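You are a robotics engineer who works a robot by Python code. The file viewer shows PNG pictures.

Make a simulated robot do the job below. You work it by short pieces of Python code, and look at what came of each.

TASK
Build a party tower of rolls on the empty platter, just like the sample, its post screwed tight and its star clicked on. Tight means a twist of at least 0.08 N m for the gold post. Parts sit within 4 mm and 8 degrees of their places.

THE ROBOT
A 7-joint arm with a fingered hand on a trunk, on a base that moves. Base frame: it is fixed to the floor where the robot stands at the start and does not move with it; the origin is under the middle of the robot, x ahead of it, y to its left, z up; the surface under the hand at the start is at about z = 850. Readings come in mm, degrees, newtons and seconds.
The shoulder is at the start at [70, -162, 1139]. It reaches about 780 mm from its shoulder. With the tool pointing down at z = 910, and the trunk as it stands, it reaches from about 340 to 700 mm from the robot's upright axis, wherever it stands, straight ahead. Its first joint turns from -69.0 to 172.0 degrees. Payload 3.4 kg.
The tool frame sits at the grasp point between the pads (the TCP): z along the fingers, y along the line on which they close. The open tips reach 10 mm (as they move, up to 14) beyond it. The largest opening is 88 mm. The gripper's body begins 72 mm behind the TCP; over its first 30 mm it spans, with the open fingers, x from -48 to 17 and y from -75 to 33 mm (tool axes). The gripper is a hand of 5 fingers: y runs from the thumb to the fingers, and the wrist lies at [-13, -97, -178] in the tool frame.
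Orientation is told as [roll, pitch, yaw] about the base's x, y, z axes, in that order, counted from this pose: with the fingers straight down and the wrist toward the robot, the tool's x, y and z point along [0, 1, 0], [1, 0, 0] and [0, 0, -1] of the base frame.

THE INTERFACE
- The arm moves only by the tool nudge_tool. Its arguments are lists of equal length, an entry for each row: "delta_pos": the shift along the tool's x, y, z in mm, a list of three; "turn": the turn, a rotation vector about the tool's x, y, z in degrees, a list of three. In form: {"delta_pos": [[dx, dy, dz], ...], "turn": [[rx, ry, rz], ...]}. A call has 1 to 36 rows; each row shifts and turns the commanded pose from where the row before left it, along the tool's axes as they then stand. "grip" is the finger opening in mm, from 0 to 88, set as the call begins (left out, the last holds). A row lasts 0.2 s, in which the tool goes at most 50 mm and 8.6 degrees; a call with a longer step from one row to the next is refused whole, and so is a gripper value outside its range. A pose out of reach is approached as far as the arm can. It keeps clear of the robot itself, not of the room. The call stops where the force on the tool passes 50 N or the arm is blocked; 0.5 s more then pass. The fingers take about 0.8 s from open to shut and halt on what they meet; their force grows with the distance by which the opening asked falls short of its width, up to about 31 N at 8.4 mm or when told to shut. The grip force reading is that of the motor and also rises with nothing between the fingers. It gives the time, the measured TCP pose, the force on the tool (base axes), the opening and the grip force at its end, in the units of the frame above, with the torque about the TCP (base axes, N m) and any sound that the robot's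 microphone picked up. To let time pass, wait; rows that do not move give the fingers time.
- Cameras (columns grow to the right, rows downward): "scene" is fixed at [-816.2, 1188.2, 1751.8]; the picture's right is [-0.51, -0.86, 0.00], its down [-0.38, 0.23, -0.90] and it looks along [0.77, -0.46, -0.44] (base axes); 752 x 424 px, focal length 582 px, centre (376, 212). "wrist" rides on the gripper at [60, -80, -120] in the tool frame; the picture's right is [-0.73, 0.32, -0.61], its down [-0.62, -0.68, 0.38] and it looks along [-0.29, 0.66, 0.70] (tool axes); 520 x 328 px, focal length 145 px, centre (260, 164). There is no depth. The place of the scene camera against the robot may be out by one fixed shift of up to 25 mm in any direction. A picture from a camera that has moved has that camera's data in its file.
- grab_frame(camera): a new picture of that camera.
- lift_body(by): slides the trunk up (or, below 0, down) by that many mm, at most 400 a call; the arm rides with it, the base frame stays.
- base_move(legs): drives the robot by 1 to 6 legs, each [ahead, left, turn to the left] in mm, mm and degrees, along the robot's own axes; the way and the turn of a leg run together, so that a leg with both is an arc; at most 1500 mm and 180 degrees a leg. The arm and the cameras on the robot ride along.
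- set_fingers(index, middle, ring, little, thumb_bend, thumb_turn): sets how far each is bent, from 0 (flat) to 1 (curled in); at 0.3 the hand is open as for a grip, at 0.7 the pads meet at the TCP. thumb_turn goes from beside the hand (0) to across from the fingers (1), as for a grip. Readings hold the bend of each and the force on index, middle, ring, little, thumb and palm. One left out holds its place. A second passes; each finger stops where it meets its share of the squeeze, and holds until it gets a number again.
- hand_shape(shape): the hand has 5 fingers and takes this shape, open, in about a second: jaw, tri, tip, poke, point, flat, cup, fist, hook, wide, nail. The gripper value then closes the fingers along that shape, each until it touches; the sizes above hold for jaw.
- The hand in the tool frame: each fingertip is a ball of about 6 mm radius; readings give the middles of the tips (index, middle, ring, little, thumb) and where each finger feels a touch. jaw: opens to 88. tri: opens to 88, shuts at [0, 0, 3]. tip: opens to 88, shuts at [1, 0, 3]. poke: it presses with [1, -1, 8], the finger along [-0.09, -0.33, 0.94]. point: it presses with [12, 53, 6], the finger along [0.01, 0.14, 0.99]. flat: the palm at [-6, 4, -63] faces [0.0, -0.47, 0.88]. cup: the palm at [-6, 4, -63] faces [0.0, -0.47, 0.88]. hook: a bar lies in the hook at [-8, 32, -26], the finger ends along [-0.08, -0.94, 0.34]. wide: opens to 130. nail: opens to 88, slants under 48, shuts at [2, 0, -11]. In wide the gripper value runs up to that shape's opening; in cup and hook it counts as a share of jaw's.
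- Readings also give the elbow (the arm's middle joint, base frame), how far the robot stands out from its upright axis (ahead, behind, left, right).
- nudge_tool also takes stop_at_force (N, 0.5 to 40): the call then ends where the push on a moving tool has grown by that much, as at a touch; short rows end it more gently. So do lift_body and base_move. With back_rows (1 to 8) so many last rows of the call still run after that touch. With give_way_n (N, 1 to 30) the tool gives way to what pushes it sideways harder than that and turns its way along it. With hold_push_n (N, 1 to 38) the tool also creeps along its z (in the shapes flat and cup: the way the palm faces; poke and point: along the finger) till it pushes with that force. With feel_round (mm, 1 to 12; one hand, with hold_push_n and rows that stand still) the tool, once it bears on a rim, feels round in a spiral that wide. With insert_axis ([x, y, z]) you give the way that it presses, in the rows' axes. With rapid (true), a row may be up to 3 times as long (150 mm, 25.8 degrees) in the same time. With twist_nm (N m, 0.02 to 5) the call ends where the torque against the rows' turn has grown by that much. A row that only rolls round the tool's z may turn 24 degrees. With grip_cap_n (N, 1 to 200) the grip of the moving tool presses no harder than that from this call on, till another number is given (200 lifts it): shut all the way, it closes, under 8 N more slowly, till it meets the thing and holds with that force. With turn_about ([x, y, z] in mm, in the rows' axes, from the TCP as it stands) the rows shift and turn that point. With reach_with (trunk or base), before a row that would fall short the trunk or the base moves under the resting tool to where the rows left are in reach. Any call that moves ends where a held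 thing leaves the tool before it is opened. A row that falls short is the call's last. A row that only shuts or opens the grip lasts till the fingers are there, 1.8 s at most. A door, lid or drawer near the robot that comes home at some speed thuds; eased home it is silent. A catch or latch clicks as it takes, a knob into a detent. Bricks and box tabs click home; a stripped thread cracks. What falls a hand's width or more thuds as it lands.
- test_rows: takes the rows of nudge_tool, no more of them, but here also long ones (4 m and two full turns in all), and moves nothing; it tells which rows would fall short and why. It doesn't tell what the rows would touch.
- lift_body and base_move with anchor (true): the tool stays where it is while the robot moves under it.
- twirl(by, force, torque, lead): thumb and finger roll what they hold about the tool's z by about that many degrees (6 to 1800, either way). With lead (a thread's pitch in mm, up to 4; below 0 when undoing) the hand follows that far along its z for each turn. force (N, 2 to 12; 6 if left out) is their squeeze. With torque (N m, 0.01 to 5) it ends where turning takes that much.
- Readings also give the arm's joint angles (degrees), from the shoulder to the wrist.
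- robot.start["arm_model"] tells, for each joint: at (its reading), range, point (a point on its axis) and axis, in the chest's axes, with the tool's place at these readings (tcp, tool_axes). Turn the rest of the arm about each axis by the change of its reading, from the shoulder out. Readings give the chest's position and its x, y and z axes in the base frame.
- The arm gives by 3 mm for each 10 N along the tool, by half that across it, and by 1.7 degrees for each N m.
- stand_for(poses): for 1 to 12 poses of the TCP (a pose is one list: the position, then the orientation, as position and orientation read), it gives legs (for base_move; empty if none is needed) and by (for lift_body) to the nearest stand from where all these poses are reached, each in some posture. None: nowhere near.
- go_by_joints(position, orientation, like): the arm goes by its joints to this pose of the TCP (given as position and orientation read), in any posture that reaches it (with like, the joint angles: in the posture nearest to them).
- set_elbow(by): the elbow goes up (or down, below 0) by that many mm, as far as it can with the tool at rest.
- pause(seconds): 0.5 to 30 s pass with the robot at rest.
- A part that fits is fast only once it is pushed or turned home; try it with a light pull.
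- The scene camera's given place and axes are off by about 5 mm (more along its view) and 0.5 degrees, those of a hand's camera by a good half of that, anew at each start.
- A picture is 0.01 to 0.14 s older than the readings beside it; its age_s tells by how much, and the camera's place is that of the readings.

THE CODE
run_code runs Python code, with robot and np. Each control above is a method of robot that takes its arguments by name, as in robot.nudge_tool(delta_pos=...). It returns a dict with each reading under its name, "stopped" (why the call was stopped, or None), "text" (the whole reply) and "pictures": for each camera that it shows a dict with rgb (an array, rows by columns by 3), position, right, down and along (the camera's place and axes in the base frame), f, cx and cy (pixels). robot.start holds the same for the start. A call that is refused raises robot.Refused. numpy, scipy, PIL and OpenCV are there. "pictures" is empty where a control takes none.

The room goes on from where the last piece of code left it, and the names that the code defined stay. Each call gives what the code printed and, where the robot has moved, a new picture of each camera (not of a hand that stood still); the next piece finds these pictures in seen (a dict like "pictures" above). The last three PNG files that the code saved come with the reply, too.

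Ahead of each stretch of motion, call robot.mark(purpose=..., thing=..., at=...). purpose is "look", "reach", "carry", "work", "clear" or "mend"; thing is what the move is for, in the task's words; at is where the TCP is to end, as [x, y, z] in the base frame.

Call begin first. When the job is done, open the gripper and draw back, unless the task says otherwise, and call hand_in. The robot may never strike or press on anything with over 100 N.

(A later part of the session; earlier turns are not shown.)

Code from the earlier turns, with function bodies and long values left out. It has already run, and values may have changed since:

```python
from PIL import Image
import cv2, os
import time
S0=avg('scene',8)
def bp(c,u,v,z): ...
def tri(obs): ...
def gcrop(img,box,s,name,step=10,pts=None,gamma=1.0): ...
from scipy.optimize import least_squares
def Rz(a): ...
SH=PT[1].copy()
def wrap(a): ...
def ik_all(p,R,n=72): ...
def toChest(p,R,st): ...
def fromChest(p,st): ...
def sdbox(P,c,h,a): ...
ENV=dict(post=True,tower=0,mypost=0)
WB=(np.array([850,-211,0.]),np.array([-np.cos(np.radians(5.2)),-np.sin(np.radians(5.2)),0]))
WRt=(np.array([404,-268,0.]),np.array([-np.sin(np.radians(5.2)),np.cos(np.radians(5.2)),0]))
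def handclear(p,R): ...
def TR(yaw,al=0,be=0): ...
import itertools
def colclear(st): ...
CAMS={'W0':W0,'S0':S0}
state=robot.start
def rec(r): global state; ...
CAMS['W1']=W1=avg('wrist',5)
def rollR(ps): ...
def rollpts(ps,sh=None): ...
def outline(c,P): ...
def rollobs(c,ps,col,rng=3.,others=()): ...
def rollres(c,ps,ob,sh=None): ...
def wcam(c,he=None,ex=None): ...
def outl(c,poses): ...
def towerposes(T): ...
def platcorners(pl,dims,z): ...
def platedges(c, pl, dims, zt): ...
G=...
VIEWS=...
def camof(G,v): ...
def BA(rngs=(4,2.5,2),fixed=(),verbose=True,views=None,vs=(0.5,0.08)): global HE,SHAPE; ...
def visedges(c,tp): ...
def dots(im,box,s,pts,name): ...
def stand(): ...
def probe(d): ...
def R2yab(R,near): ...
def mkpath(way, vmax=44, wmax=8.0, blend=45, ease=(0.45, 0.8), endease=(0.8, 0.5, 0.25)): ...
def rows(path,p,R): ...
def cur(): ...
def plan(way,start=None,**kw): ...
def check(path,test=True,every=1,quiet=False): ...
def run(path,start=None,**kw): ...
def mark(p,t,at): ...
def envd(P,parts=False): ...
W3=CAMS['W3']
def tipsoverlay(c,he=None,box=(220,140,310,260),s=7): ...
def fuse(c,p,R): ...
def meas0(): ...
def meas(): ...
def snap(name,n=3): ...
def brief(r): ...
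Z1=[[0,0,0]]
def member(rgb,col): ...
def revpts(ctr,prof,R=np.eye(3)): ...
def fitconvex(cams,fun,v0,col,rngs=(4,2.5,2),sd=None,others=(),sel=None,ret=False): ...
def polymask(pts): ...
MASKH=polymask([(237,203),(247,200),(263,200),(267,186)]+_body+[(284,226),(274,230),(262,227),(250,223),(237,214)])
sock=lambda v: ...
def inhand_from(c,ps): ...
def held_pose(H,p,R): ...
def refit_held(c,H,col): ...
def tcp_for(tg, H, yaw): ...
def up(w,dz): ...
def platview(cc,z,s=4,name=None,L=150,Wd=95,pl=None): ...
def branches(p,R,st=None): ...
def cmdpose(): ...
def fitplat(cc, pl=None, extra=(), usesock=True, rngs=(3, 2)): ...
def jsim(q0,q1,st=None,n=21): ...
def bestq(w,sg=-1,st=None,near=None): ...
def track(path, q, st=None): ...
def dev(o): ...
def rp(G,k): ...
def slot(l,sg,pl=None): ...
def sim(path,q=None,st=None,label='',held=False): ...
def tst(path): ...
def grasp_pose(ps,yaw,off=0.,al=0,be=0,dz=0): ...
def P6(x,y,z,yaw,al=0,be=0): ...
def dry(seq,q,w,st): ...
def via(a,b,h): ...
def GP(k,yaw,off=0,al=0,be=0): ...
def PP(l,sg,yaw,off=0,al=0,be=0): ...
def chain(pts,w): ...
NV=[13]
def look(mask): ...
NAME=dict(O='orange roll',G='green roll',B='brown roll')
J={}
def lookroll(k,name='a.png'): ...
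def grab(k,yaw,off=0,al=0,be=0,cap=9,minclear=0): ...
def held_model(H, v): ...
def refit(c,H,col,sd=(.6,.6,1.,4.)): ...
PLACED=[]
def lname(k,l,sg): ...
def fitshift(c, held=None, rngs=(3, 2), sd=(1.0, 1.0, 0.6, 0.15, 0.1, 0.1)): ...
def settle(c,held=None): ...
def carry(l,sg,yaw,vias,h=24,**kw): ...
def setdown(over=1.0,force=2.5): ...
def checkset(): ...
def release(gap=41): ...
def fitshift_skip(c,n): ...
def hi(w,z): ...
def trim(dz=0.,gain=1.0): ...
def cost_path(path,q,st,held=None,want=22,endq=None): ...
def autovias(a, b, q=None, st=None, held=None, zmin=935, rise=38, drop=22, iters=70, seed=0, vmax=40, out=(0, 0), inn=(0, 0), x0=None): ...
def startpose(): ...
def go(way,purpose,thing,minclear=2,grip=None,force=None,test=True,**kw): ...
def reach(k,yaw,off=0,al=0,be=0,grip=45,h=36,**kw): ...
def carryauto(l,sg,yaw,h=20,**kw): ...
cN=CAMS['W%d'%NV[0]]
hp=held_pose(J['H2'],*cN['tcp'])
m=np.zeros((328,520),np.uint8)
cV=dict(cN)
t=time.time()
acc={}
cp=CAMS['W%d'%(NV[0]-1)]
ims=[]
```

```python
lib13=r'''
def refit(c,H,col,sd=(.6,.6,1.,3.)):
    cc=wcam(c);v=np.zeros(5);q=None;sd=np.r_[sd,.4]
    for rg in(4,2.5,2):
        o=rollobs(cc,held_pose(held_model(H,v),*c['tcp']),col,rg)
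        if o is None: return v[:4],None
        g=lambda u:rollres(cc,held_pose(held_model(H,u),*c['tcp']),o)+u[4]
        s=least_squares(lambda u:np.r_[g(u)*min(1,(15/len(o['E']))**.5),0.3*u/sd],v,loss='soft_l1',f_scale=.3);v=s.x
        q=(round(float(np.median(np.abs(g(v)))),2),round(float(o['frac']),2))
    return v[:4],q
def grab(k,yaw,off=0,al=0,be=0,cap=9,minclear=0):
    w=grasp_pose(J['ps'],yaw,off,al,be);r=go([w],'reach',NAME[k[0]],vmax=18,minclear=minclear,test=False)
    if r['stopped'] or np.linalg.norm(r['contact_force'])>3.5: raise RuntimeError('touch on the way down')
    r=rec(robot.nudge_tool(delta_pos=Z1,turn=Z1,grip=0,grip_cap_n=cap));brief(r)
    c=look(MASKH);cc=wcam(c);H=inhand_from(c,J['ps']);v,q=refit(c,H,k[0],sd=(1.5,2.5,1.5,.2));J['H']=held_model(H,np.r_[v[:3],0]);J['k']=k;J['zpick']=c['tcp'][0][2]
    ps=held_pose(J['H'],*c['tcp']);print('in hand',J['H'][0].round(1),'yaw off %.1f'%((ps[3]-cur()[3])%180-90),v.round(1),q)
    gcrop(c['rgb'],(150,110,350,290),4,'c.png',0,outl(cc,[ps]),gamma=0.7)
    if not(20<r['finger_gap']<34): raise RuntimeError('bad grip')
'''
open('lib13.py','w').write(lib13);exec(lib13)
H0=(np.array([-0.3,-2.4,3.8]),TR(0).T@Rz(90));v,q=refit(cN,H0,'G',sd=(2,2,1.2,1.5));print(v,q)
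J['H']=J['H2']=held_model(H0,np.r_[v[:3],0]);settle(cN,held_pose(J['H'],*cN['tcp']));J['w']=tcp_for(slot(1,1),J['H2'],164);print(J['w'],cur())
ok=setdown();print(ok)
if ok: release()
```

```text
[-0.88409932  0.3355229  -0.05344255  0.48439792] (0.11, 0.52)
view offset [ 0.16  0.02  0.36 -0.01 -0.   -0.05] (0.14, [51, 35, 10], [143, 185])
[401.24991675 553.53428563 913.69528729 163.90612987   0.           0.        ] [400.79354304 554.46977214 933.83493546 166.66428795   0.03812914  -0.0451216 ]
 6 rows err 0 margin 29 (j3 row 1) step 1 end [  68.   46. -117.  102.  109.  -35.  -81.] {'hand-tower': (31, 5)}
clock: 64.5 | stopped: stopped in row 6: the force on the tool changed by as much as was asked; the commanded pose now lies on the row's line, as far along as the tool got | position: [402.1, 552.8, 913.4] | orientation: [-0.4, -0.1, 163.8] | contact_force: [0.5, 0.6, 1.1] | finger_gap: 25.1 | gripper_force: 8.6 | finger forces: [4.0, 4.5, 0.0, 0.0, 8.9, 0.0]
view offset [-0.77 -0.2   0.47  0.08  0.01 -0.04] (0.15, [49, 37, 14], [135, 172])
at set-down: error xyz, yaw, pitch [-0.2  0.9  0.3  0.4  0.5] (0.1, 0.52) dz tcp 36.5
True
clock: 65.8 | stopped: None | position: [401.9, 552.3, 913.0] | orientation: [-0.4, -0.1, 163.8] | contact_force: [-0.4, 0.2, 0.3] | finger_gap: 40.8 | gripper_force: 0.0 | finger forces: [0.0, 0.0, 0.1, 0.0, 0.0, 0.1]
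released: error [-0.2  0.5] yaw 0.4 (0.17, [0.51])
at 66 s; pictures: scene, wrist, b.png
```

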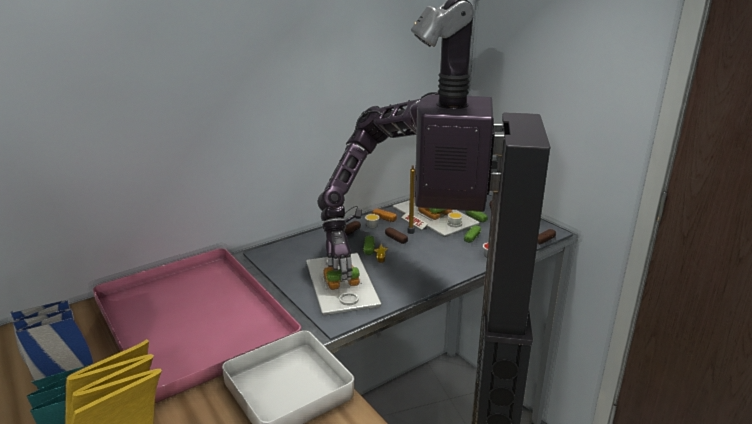

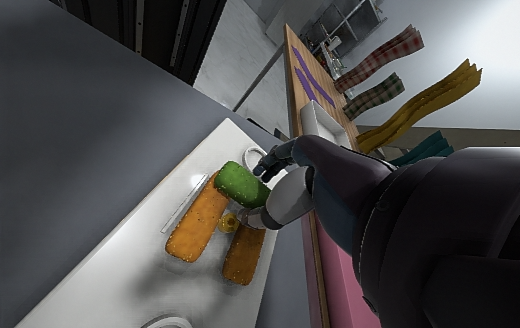

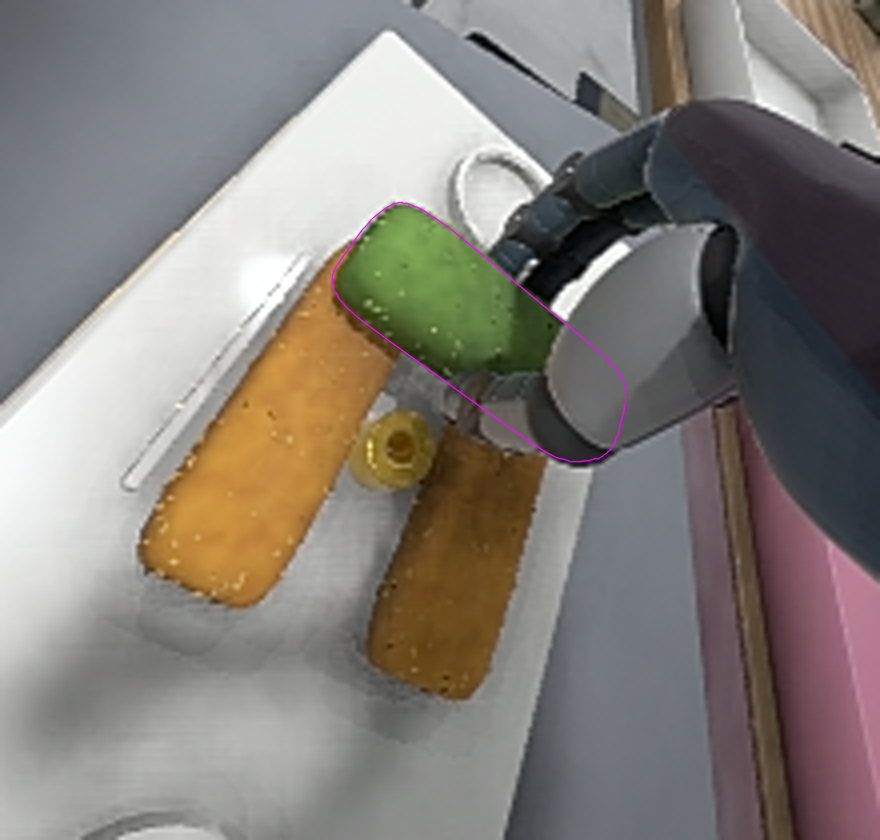

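```python
zt=G['zt'][0]
cS,cS1,c0_,c1_=camof(G,'S0'),camof(G,'S1'),camof(G,'W0'),camof(G,'W1')
print('peg',tri([(cS,412.7,165.5),(c0_,163,57.5)]));print('post base',tri([(cS,411.1,231.5),(c0_,150.7,135.5)]))
print('sample star tip',tri([(cS,438.5,137.5),(c0_,260,89.5)]))
print('star',tri([(cS,381,244.5),(c1_,168.3,201)]),bp(cS,381,260,zt))
print('ycup',tri([(cS,372.2,217.3),(c1_,247.8,182.5)]),'rcup',tri([(cS,491,246.2),(c0_,97.7,262)]),'sample cup',tri([(cS,455.3,215.4),(c0_,191.5,176),(c1_,269.2,279.8)]))
ims=[gcrop(S0['rgb'],(368,238,396,266),16,None,4),gcrop(W1['rgb'],(154,186,182,214),16,None,4),gcrop(S0['rgb'],(424,134,452,162),16,None,4)]
Image.fromarray(np.concatenate(ims,1)).save('a.png')
ims=[gcrop(S0['rgb'],(358,206,386,234),16,None,4),gcrop(S0['rgb'],(477,236,505,264),16,None,4),gcrop(S0['rgb'],(441,205,469,233),16,None,4)]
Image.fromarray(np.concatenate(ims,1)).save('b.png')
gcrop(W3['rgb'],(300,240,364,304),12,'c.png',4,gamma=0.7);
```

```text
peg (array([ 588.09471395,  203.37862324, 1098.56272358]), [array([0.1, 0.2]), array([ 0.1, -0.5])])
post base (array([588.22679191, 202.73643771, 864.43892132]), [array([0.1, 0. ]), array([ 0. , -0.1])])
sample star tip (array([ 645.72104646,   63.9990258 , 1150.31685602]), [array([0.1, 0.1]), array([ 0.2, -0.3])])
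star (array([477.6365485 , 384.4395949 , 918.87300257]), [array([0.7, 0.1]), array([ 0.1, -1. ])]) [485.66858662 381.80819782 860.93117926]
ycup (array([694.2914938 , 289.82264186, 894.15447663]), [array([0.2, 0. ]), array([ 0. , -0.2])]) rcup (array([335.88223064,  79.04473204, 893.95517737]), [array([-0.1, -0. ]), array([0. , 0.2])]) sample cup (array([543.03579015,  56.12210812, 905.6376831 ]), [array([0.1, 0.1]), array([ 0.1, -0.4]), array([0. , 0.2])])
at 66 s; pictures: a.png, b.png, c.png
```

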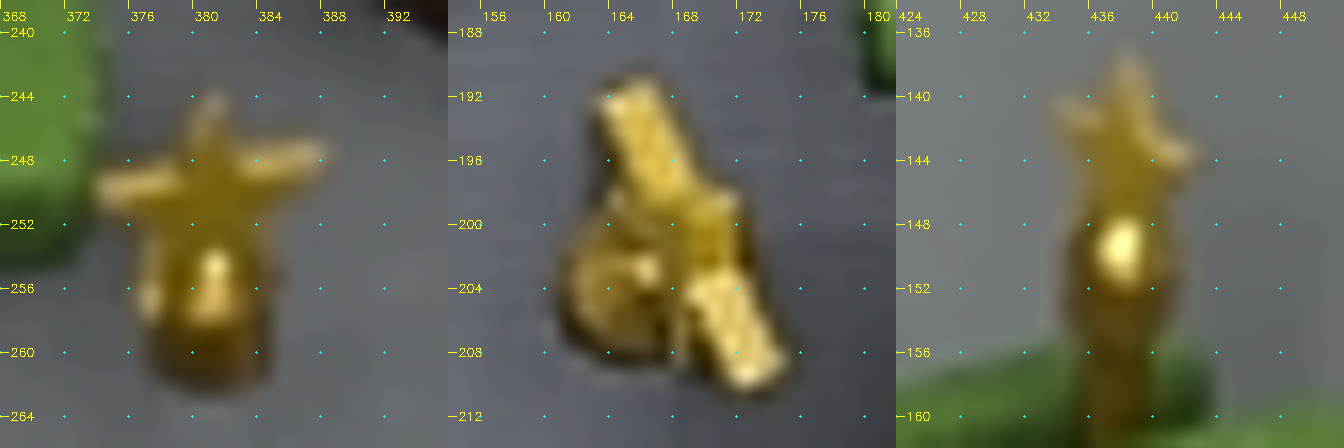

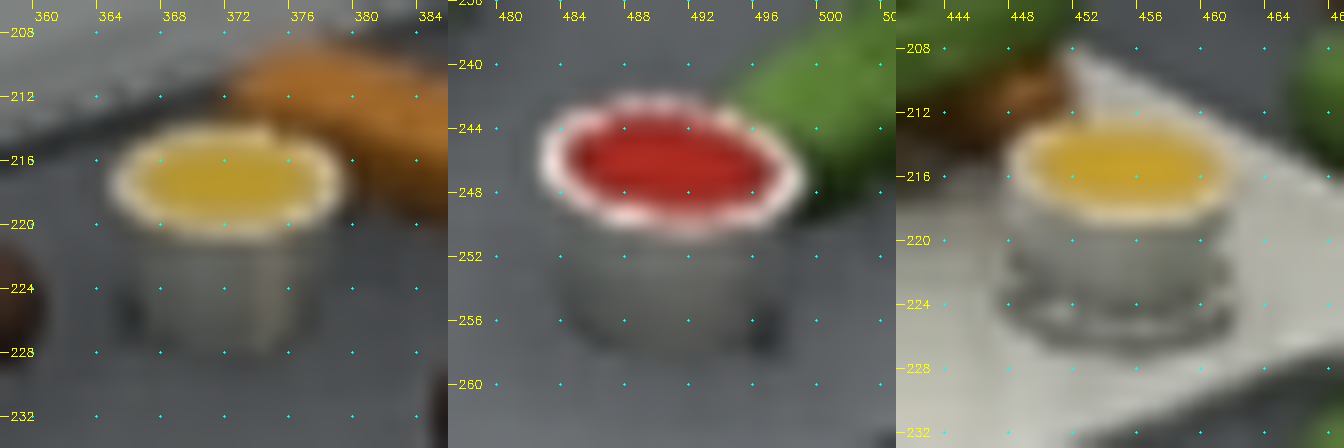

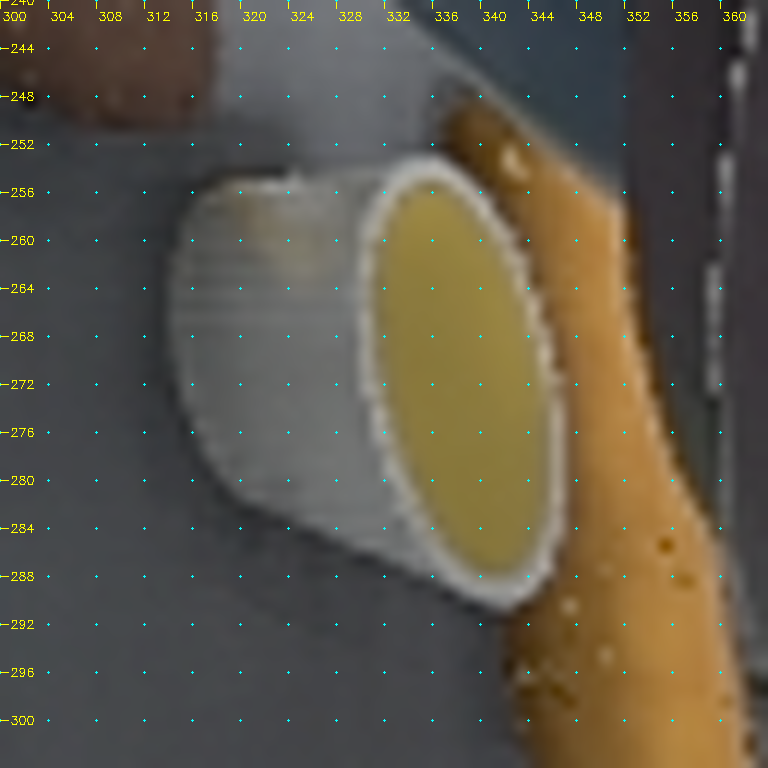

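```python
PC=G['pl'][:2].copy();PA=G['pl'][2]
CUPS={'Y':np.array([694.3,289.8,878.]),'R':np.array([335.9,79,878.])}
def envd(P,parts=False):
    d=dict(back=(P-WB[0])@WB[1],right=(P-WRt[0])@WRt[1],
      sample=sdbox(P,np.array([646,63.5,966.]),np.array([46,46,107.]),4.7),sstar=sdbox(P,np.array([646,63.5,1000.]),np.array([22,13,151.]),4.7))
    if ENV['post']: d['post']=sdbox(P,np.array([588,203,978.]),np.array([8,8,121.]),0)
    if ENV['tower']: h=(ENV['tower']-858)/2;d['tower']=sdbox(P,np.array([*PC,858+h]),np.array([46,46,h]),PA)
    if ENV['mypost']: h=(ENV['mypost']-858)/2;d['mypost']=sdbox(P,np.array([*PC,858+h]),np.array([9,9,h]),PA)
    if ENV.get('star',True): d['star']=sdbox(P,np.array([479,384,890.]),np.array([12,22,30.]),0)
    for k,c in CUPS.items(): d['cup'+k]=sdbox(P,c,np.array([20,20,17.]),0)-3
    return d if parts else np.min(list(d.values()),0)
if reach('G2',58,grip=43,zmin=955,iters=120):
    grab('G2',58)
    print(carryauto(1,-1,164,h=30,zmin=960,iters=120))
```

```text
vias cost 14.5 (base 14.7) [0. 0. 0. 0. 0. 0. 0. 0.]
 17 rows err 0 margin 22 (j3 row 6) step 22 end [  39.   85. -103.  113.  -26.  -25.  108.] {'hand-tower': (25, 0)}
clock: 69.7 | stopped: None | position: [566.4, 374.5, 912.5] | orientation: [0.2, 0.0, 58.4] | contact_force: [-0.1, -1.0, -0.3] | finger_gap: 42.1 | gripper_force: 0.1 | finger forces: [0.1, 0.0, 0.0, 0.1, 0.0, 0.0]
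G2 seen [565.5 375.1 873.4 -32.5] (0.12, [0.65]) shift [ 0.  -1.6  0.  -0.5]
 5 rows err 0 margin 32 (j4 row 0) step 2 end [  32.   79. -100.  106.  -35.  -26.  117.] {'arm-post': (27, 4)}
clock: 71.1 | stopped: None | position: [565.5, 375.9, 877.5] | orientation: [0.0, -0.2, 57.4] | contact_force: [-0.2, 0.8, 0.3] | finger_gap: 42.1 | gripper_force: 0.1 | finger forces: [0.0, 0.0, 0.1, 0.1, 0.0, 0.0]
clock: 72.7 | stopped: None | position: [565.3, 375.9, 877.4] | orientation: [0.0, -0.2, 57.4] | contact_force: [-0.6, -0.6, 0.0] | finger_gap: 27.6 | gripper_force: 9.1 | finger forces: [4.1, 4.0, 0.0, 0.0, 8.2, 0.0]
in hand [-0.4 -1.3  4.9] yaw off 0.5 [ 0.3  0.7 -0.4 -0. ] (0.13, 0.53)
vias cost 13.5 (base 14.1) [ 0.  0.  0. 35.  0. -4.  6. -1.]
 18 rows err 0 margin 23 (j4 row 3) step 20 end [  63.   55. -101.   99.  111.  -50.  -88.] {'hand-tower': (36, 17), 'arm-post': (34, 0)}
clock: 76.8 | stopped: None | position: [459.0, 537.3, 943.0] | orientation: [0.4, 0.1, 163.2] | contact_force: [0.5, -0.2, -0.1] | finger_gap: 27.5 | gripper_force: 8.9 | finger forces: [4.2, 4.2, 0.0, 0.0, 8.2, 0.0]
in-hand change [-0.1  0.   0.1 -0.5] (0.09, 0.37)
view offset [-0.96  0.02  0.26  0.22 -0.02 -0.06] (0.12, [13, 55, 41], [35, 91, 55])
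to go [  0.5  -0.5 -28.5   0.1  -0.3  -0.4]
True
at 77 s; pictures: scene, wrist, c.png, a.png
```

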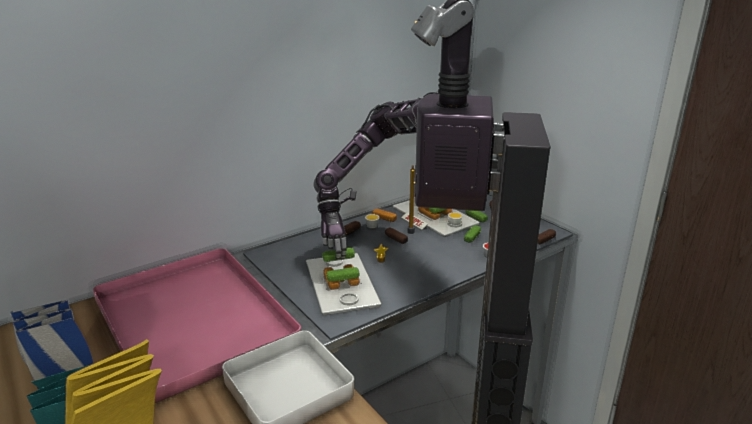

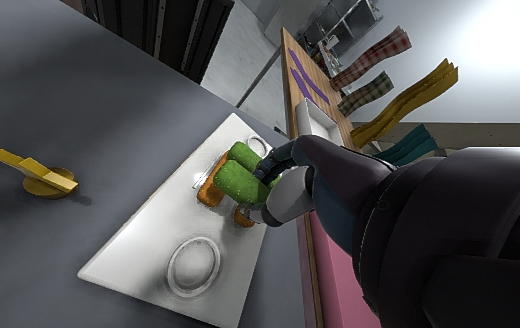

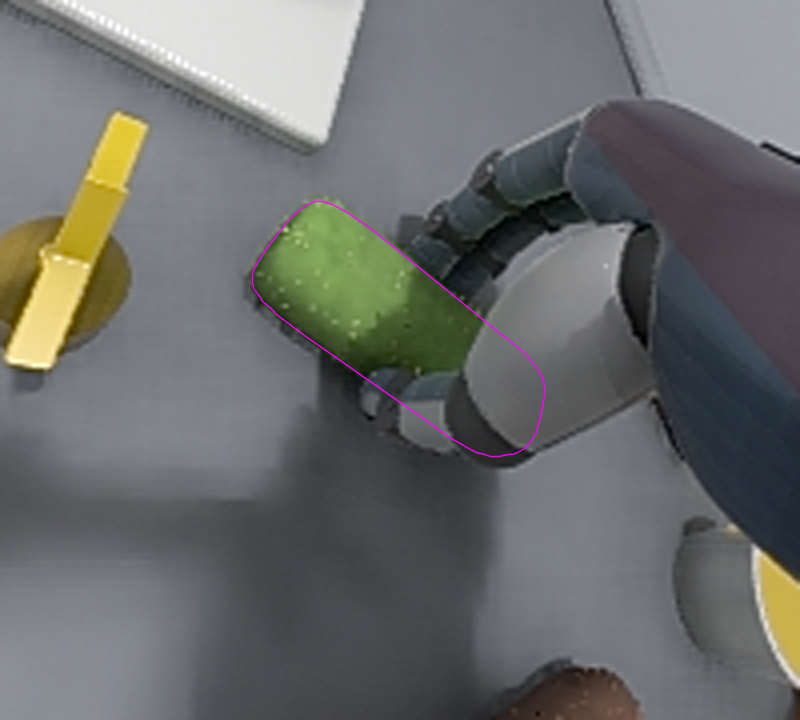

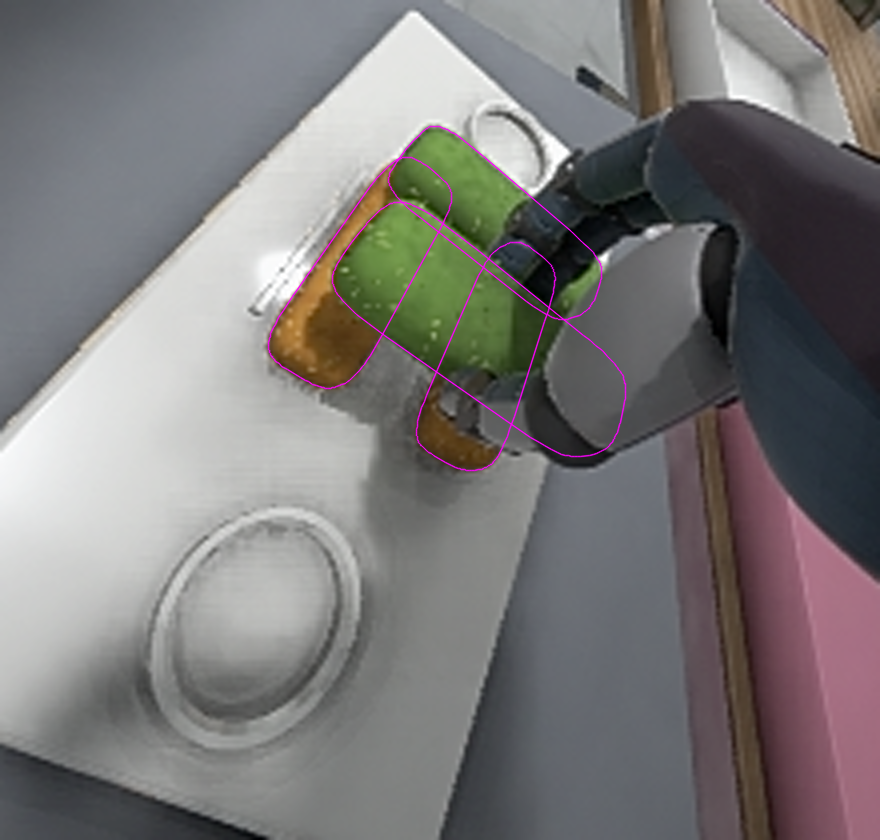

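```python
ok=setdown();print(ok)
if ok: release()
cN=CAMS['W%d'%NV[0]]
platview(wcam(CAMS['W%d'%(NV[0]-2)]),G['T'][2]+6,name='a.png');
```

```text
7 rows err 0 margin 32 (j6 row 0) step 0 end [  60.   53. -103.   94.  112.  -47.  -93.] {'hand-tower': (5, 6)}
clock: 78.6 | stopped: None | position: [460.5, 537.6, 913.7] | orientation: [-0.3, -0.4, 163.3] | contact_force: [-0.4, 0.5, -0.7] | finger_gap: 27.5 | gripper_force: 8.9 | finger forces: [4.2, 4.1, 0.0, 0.0, 8.2, 0.1]
view offset [-0.06  0.19  0.51  0.15 -0.23 -0.28] (0.15, [23, 55, 43], [91, 78])
at set-down: error xyz, yaw, pitch [1.3 0.7 0.1 0.  0. ] (0.1, 0.53) dz tcp 36.1
True
clock: 80.0 | stopped: None | position: [460.7, 537.8, 913.5] | orientation: [-0.3, -0.3, 163.4] | contact_force: [0.3, 0.2, -0.4] | finger_gap: 41.2 | gripper_force: 0.1 | finger forces: [0.0, 0.0, 0.1, 0.0, 0.1, 0.0]
released: error [1.6 0.2] yaw -0.5 (0.17, [0.52])
at 80 s; pictures: scene, wrist, b.png, a.png
```

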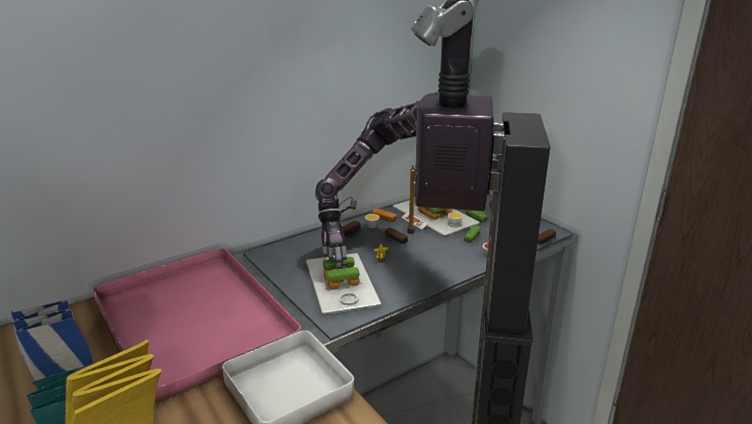

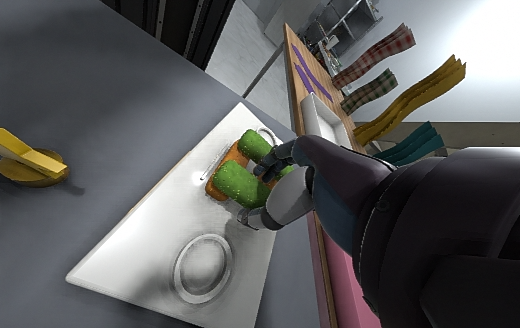

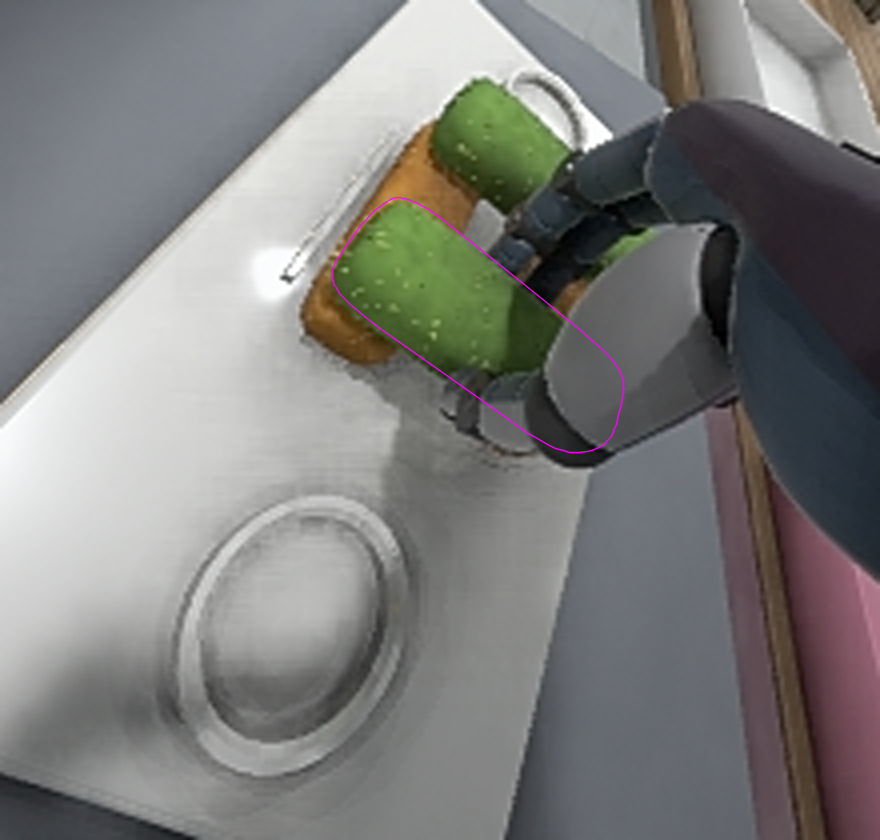

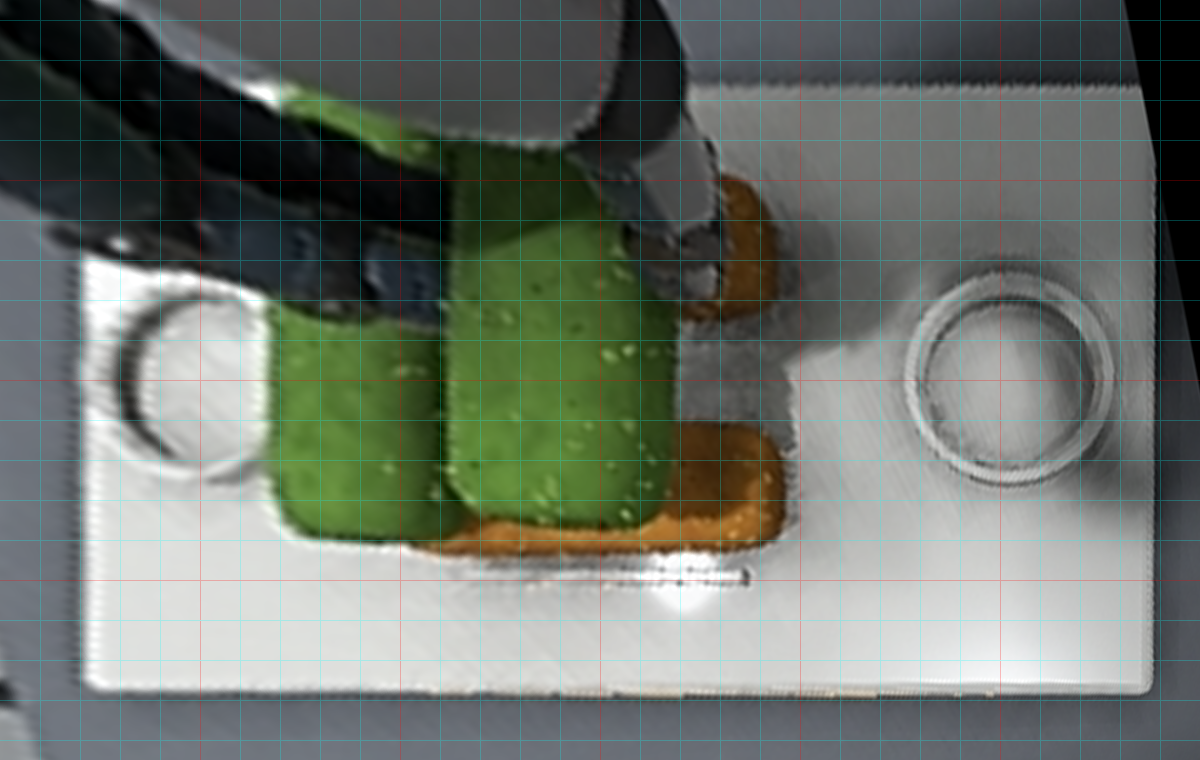

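```python
def fam(w,st,n=72,ret=False):
    pc,Rc=toChest(w[:3],TR(*w[3:]),st);r=ik_all(pc,Rc,n)
    if r is None or len(r[0])==0: return (-99,None) if ret else -99
    q,e,m,wr=r;ok=(q[:,5]<0)&(q[:,2]<20)&(q[:,4]+q[:,6]>-60)&(q[:,0]>-40)
    if not ok.any(): return (-99,None) if ret else -99
    q,e,m=q[ok],e[ok],m[ok];t=np.linspace(0,1,8)[:,None,None];A=np.concatenate([SH+(e-SH)*(.45+.55*t),e+(wr-e)*t[:-1]]);rad=np.r_[np.full(8,48.),np.full(7,42.)][:,None]
    c=(envd(fromChest(A,st))-rad).min(0);s=np.minimum(m,c/2);i=s.argmax()
    return (s[i],q[i]) if ret else s[i]
def hc(w): return handclear(w[:3],TR(*w[3:]))
stB=stand();print(stB,state['joint angles'])
for k,yaw in(('B2',-81),('B2',99),('O3',-66),('O3',114),('B1',17)):
    for al,be,off in((0,0,0),(10,0,0),(18,0,0),(0,15,0),(0,-15,0),(10,15,0),(10,-15,0),(15,25,0),(15,-25,0)):
        w=GP(k,yaw,off,al,be);print(k,yaw,(al,be),'hand %d'%hc(w),[int(fam(w,st)) for st in(stB,(110,420,30,217),(160,400,10,217),(160,170,46,160),(160,170,46,240))])
for yaw in range(-60,61,15):
    w=P6(694,290,884,yaw);print('Y',yaw,int(hc(w)),int(fam(w,stB)),end=' | ')
print()
for yaw in range(-90,91,15):
    w=P6(336,79,884,yaw);print('R',yaw,int(hc(w)),int(fam(w,stB)),int(fam(w,(160,170,46,160))),end=' | ')
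```

```text
(112.2, 373.7, np.float64(49.86726274983296), 218.5) [59.8, 53.0, -102.3, 93.9, 112.5, -47.8, -93.0]
B2 -81 (0, 0) hand 17 [-99, -99, -99, -99, -99]
B2 -81 (10, 0) hand 13 [3, 6, 1, -99, -99]
B2 -81 (18, 0) hand 10 [10, 12, 6, -99, -99]
B2 -81 (0, 15) hand 17 [-99, -99, 3, -99, -99]
B2 -81 (0, -15) hand 17 [9, 9, 5, -99, 5]
B2 -81 (10, 15) hand 13 [-99, -99, 4, -99, -99]
B2 -81 (10, -15) hand 12 [16, 13, 10, -99, 3]
B2 -81 (15, 25) hand 10 [4, 7, 12, -99, 4]
B2 -81 (15, -25) hand 11 [18, 13, 9, 11, 15]
B2 99 (0, 0) hand -33 [-6, -5, -2, 2, 1]
B2 99 (10, 0) hand -40 [-15, -12, -12, -10, -11]
B2 99 (18, 0) hand -16 [-11, -9, -11, -17, -14]
B2 99 (0, 15) hand -2 [-5, -7, -1, -9, -3]
B2 99 (0, -15) hand -18 [0, 13, 14, 15, 15]
B2 99 (10, 15) hand -3 [-4, -6, -6, 3, 2]
B2 99 (10, -15) hand -9 [-2, 13, 12, 7, 11]
B2 99 (15, 25) hand -7 [4, 1, 1, 9, 11]
B2 99 (15, -25) hand 20 [14, 30, 28, 16, 24]
O3 -66 (0, 0) hand 14 [20, 16, 11, 6, 13]
O3 -66 (10, 0) hand 23 [17, 14, 12, 12, 18]
O3 -66 (18, 0) hand 19 [18, 13, 12, 16, 22]
O3 -66 (0, 15) hand 15 [2, 12, 17, -99, 0]
O3 -66 (0, -15) hand 4 [20, 17, 11, 5, 9]
O3 -66 (10, 15) hand 21 [0, 0, 3, -1, -2]
O3 -66 (10, -15) hand -5 [23, 19, 14, 9, 14]
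O3 -66 (15, 25) hand -15 [-18, -15, -10, -12, -14]
O3 -66 (15, -25) hand -28 [-99, -99, -99, 5, -99]
O3 114 (0, 0) hand -2 [-99, -99, -99, -9, -6]
O3 114 (10, 0) hand -1 [-99, -99, -99, 2, 5]
O3 114 (18, 0) hand -4 [18, -99, 12, 6, 15]
O3 114 (0, 15) hand -42 [-99, -99, -99, -6, -99]
O3 114 (0, -15) hand -18 [-99, -99, -99, -16, -19]
O3 114 (10, 15) hand -35 [-99, -99, -99, -3, -99]
O3 114 (10, -15) hand 0 [0, 0, -1, -12, -8]
O3 114 (15, 25) hand -61 [-99, -99, -99, -99, -99]
O3 114 (15, -25) hand -1 [0, 1, 0, -13, -3]
B1 17 (0, 0) hand 36 [25, 28, 25, 12, 21]
B1 17 (10, 0) hand 38 [29, 26, 19, 18, 21]
B1 17 (18, 0) hand 40 [34, 31, 25, 23, 26]
B1 17 (0, 15) hand 20 [6, 16, 18, 2, 5]
B1 17 (0, -15) hand 51 [30, 29, 22, 15, 22]
B1 17 (10, 15) hand 24 [15, 16, 14, 12, 13]
B1 17 (10, -15) hand 52 [33, 33, 27, 20, 26]
B1 17 (15, 25) hand 16 [4, 7, 8, 15, 14]
B1 17 (15, -25) hand 52 [25, 24, 21, 13, 21]
Y -60 0 16 | Y -45 0 19 | Y -30 0 21 | Y -15 0 14 | Y 0 1 4 | Y 15 0 -5 | Y 30 -13 -12 | Y 45 -3 -11 | Y 60 0 -5 | 
R -90 2 -99 -99 | R -75 1 -99 -99 | R -60 0 -99 -99 | R -45 0 -99 -99 | R -30 0 -99 -99 | R -15 0 -99 -99 | R 0 2 -99 -99 | R 15 1 -99 -99 | R 30 0 -99 -99 | R 45 0 -99 5 | R 60 0 4 7 | R 75 0 9 7 | R 90 2 15 7 |
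at 80 s; pictures: none, as the robot has not moved
```

```python
def opts(k,tilts=((0,0),(0,-15),(0,15),(10,0),(10,-15),(10,15))):
    a=rp(G,k)[3];out=[]
    for yaw in(wrap(a+90),wrap(a-90)):
        for al,be in tilts:
            w=GP(k,yaw,0,al,be)
            if hc(w)>=4: out.append(w)
    return out
ENV['tower']=0;_cups=dict(CUPS);CUPS.clear()
RK=['O4','O5','O6','G3','G4','G5','G6','B3','B4']
OP={k:opts(k) for k in RK}
for k in RK: print(k,[tuple(w[3:].round().astype(int).tolist()) for w in OP[k]])
t=time.time();tabA={}
for st in itertools.product((100,150,200,240),(100,160,220,280,340),(-20,0,15,30,45),(120,200,280)):
    if colclear(st)<20: continue
    row={'Pa':min(fam(P6(*PC,z,74),st,36) for z in(985,1090)),'Pc':min(fam(P6(*PC,z,164),st,36) for z in(960,1110)),'Pb':min(fam(P6(*PC,z,-16),st,36) for z in(960,1110))}
    if max(row.values())<6: continue
    for k in RK:
        sc=[(min(fam(w,st,36),15)-0.25*abs(w[4])-0.1*abs(w[5]),i) for i,w in enumerate(OP[k])];s,i=max(sc);row[k]=s;row[k+'w']=OP[k][i][3:].round().astype(int).tolist()
    tabA[st]=row
print(time.time()-t)
CUPS.update(_cups);ENV['tower']=923
def line(st,row): return str(st)+' Pa%d Pc%d Pb%d '%(row['Pa'],row['Pc'],row['Pb'])+' '.join('%s:%d%s'%(k,row[k],str(row[k+'w']).replace(' ','')) if row[k]>0 else k+':-' for k in RK)
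for st,row in sorted(tabA.items(),key=lambda kv:-(sum(min(max(kv[1][k],0),9) for k in RK)+2*min(max(kv[1]['Pa'],0),12)+2*min(max(kv[1]['Pc'],kv[1]['Pb'],0),12)))[:16]: print(line(st,row))
```

```text
O4 [(94, 0, 0), (94, 0, -15), (94, 10, 0), (94, 10, -15)]
O5 [(51, 0, -15), (51, 10, 0), (51, 10, -15), (-129, 0, 0), (-129, 0, -15), (-129, 10, 0), (-129, 10, -15), (-129, 10, 15)]
O6 [(144, 0, 0), (144, 0, -15), (144, 0, 15), (144, 10, 0), (144, 10, -15), (144, 10, 15), (-36, 0, 0), (-36, 0, -15), (-36, 0, 15), (-36, 10, 0), (-36, 10, -15), (-36, 10, 15)]
G3 [(-151, 0, 0), (-151, 0, 15), (-151, 10, 0), (-151, 10, -15), (-151, 10, 15), (29, 0, 0), (29, 0, -15), (29, 0, 15), (29, 10, 0), (29, 10, -15), (29, 10, 15)]
G4 [(-163, 0, 0), (-163, 0, -15), (-163, 0, 15), (-163, 10, 0), (-163, 10, -15), (-163, 10, 15), (17, 0, 0), (17, 0, -15), (17, 0, 15), (17, 10, 0), (17, 10, -15), (17, 10, 15)]
G5 [(92, 0, 0), (92, 0, -15), (92, 0, 15), (92, 10, 0), (92, 10, -15), (92, 10, 15)]
G6 [(-71, 0, 0), (-71, 0, -15), (-71, 0, 15), (-71, 10, 0), (-71, 10, -15), (-71, 10, 15)]
B3 [(57, 0, -15), (57, 10, 0), (57, 10, -15), (-123, 0, 0), (-123, 0, -15), (-123, 0, 15), (-123, 10, 0), (-123, 10, -15), (-123, 10, 15)]
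B4 [(-171, 0, 0), (-171, 0, -15), (-171, 0, 15), (-171, 10, 0), (-171, 10, -15), (-171, 10, 15), (9, 0, 0), (9, 0, -15), (9, 0, 15), (9, 10, 0), (9, 10, -15), (9, 10, 15)]
48.38007044792175
(100, 220, 45, 120) Pa22 Pc13 Pb6 O4:9[94,10,-15] O5:13[51,0,-15] O6:13[144,0,15] G3:13[-151,0,0] G4:15[-163,0,0] G5:12[92,0,-15] G6:13[-71,0,-15] B3:13[-123,0,-15] B4:13[-171,0,15]
(150, 220, 30, 120) Pa27 Pc15 Pb-99 O4:13[94,0,-15] O5:12[51,10,0] O6:15[144,0,0] G3:11[29,0,15] G4:13[-163,0,-15] G5:14[92,0,0] G6:15[-71,0,0] B3:11[-123,10,-15] B4:13[-171,0,15]
(150, 280, 15, 120) Pa22 Pc13 Pb-99 O4:11[94,10,-15] O5:13[51,0,-15] O6:15[144,0,0] G3:13[29,0,15] G4:11[17,10,15] G5:15[92,0,0] G6:15[-71,0,0] B3:11[57,10,-15] B4:11[9,0,-15]
(150, 280, 30, 120) Pa15 Pc18 Pb0 O4:11[94,10,-15] O5:13[51,0,-15] O6:13[144,0,15] G3:12[29,0,0] G4:13[-163,0,0] G5:12[92,10,0] G6:14[-71,0,0] B3:12[57,0,-15] B4:13[-171,0,15]
(200, 220, 30, 200) Pa21 Pc21 Pb-99 O4:13[94,0,-15] O5:12[51,10,0] O6:9[144,10,-15] G3:15[29,0,0] G4:15[-163,0,0] G5:13[92,0,15] G6:10[-71,10,-15] B3:13[-123,0,-15] B4:13[-171,0,15]
(200, 220, 30, 280) Pa21 Pc17 Pb-99 O4:11[94,10,-15] O5:13[51,0,-15] O6:13[144,0,15] G3:15[29,0,0] G4:15[17,0,0] G5:15[92,0,0] G6:13[-71,0,-15] B3:13[-123,0,-15] B4:15[-171,0,0]
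(200, 280, 15, 120) Pa16 Pc16 Pb-99 O4:12[94,0,-15] O5:13[51,0,-15] O6:15[144,0,0] G3:13[29,0,15] G4:11[17,10,15] G5:15[92,0,0] G6:15[-71,0,0] B3:11[57,10,-15] B4:13[-171,0,-15]
(200, 280, 15, 200) Pa17 Pc15 Pb-99 O4:11[94,10,-15] O5:13[51,0,-15] O6:13[144,0,15] G3:15[29,0,0] G4:15[17,0,0] G5:15[92,0,0] G6:10[-71,10,0] B3:11[-123,10,-15] B4:11[-171,10,-15]
(200, 280, 30, 200) Pa13 Pc30 Pb-99 O4:11[94,10,-15] O5:12[-129,10,0] O6:11[144,10,15] G3:15[29,0,0] G4:13[-163,0,15] G5:13[92,0,15] G6:9[-71,10,-15] B3:13[-123,0,-15] B4:13[-171,0,15]
(150, 220, 45, 120) Pa17 Pc21 Pb6 O4:11[94,0,-15] O5:13[51,0,-15] O6:13[144,0,15] G3:11[-151,0,0] G4:8[-163,0,0] G5:14[92,0,0] G6:11[-71,0,-15] B3:13[-123,0,-15] B4:13[-171,0,15]
(150, 160, 45, 120) Pa26 Pc16 Pb0 O4:13[94,0,-15] O5:11[51,10,0] O6:13[144,0,15] G3:9[-151,10,-15] G4:8[-163,0,-15] G5:13[92,0,-15] G6:11[-71,0,-15] B3:13[-123,0,-15] B4:15[-171,0,0]
(150, 220, 30, 200) Pa28 Pc20 Pb-99 O4:11[94,10,-15] O5:13[51,0,-15] O6:13[144,0,15] G3:15[29,0,0] G4:15[-163,0,0] G5:15[92,0,0] G6:8[-71,10,-15] B3:11[-123,0,-15] B4:11[-171,10,15]
(240, 280, 15, 120) Pa11 Pc14 Pb-99 O4:13[94,0,-15] O5:12[51,10,0] O6:15[144,0,0] G3:11[29,0,15] G4:10[17,0,0] G5:15[92,0,0] G6:15[-71,0,0] B3:11[57,0,-15] B4:12[-171,0,-15]
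(240, 280, 15, 200) Pa11 Pc14 Pb-99 O4:13[94,0,-15] O5:13[51,0,-15] O6:13[144,0,15] G3:15[29,0,0] G4:15[17,0,0] G5:15[92,0,0] G6:11[-71,10,-15] B3:10[-123,10,-15] B4:10[-171,10,-15]
(100, 160, 45, 120) Pa28 Pc10 Pb6 O4:11[94,10,-15] O5:13[51,0,-15] O6:14[144,0,0] G3:11[29,0,15] G4:13[-163,0,-15] G5:12[92,0,0] G6:13[-71,0,-15] B3:11[-123,10,-15] B4:15[-171,0,0]
(200, 280, 30, 120) Pa11 Pc24 Pb-99 O4:12[94,0,-15] O5:13[51,0,-15] O6:13[144,0,15] G3:9[29,10,15] G4:8[-163,0,0] G5:13[92,0,0] G6:13[-71,0,-15] B3:13[-123,0,-15] B4:13[-171,0,15]
at 80 s; pictures: none, as the robot has not moved
```

```python
if reach('B1',17,grip=43,zmin=965,rise=42,iters=150):
    grab('B1',17)
    print(carryauto(2,1,74,h=18,zmin=965,iters=120))
```

```text
vias cost 19.0 (base 18.9) [0. 0. 0. 0. 0. 0. 0. 0.]
 23 rows err 0 margin 32 (j6 row 1) step 23 end [ 42.  79. -93.  96.  11. -37. 106.] {'hand-tower': (22, 0)}
clock: 85.0 | stopped: None | position: [699.3, 376.4, 913.7] | orientation: [-0.2, 0.0, 17.8] | contact_force: [-0.7, 0.0, -0.1] | finger_gap: 42.4 | gripper_force: 0.1 | finger forces: [0.1, 0.0, 0.0, 0.0, 0.1, 0.0]
B1 seen [698.8 376.3 873.4 108. ] (0.15, [0.65]) shift [0.4 0.  0.  0.2]
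 5 rows err 0 margin 44 (j6 row 0) step 2 end [ 40.  73. -94.  89.   6. -34. 111.] {'hand-cupY': (36, 4), 'arm-post': (35, 4)}
clock: 86.4 | stopped: None | position: [699.6, 376.3, 876.8] | orientation: [-0.1, 0.1, 17.9] | contact_force: [-0.5, 0.5, -0.5] | finger_gap: 42.4 | gripper_force: 0.0 | finger forces: [0.0, 0.0, 0.0, 0.0, 0.0, 0.0]
clock: 87.9 | stopped: None | position: [699.6, 376.5, 877.1] | orientation: [-0.1, 0.1, 17.8] | contact_force: [0.1, 0.0, 0.0] | finger_gap: 25.4 | gripper_force: 9.0 | finger forces: [4.2, 4.5, 0.0, 0.0, 8.3, 0.0]
in hand [ 0.6 -2.2  3.9] yaw off 0.1 [ 0.  -1.4  0.1  0. ] (0.14, 0.54)
vias cost 13.5 (base 14.4) [0. 0. 0. 0. 0. 0. 0. 0.]
 13 rows err 0 margin 13 (j4 row 10) step 7 end [ 50.  57. -98. 127.  10. -55.  71.] {}
clock: 91.0 | stopped: None | position: [440.3, 575.8, 956.4] | orientation: [-0.1, 0.1, 74.2] | contact_force: [-0.7, 0.1, -0.4] | finger_gap: 25.6 | gripper_force: 9.0 | finger forces: [3.9, 4.4, 0.0, 0.0, 8.3, 0.0]
in-hand change [-0.  -0.3  0.1 -0.5] (0.13, 0.52)
view offset [ 0.61 -0.64  0.58 -0.03 -0.01  0.14] (0.17, [43, 35, 55, 20], [33, 68, 188, 147])
to go [ -0.1   0.1 -18.9  -0.2  -0.1  -0.1]
True
at 91 s; pictures: scene, wrist, c.png, a.png
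```

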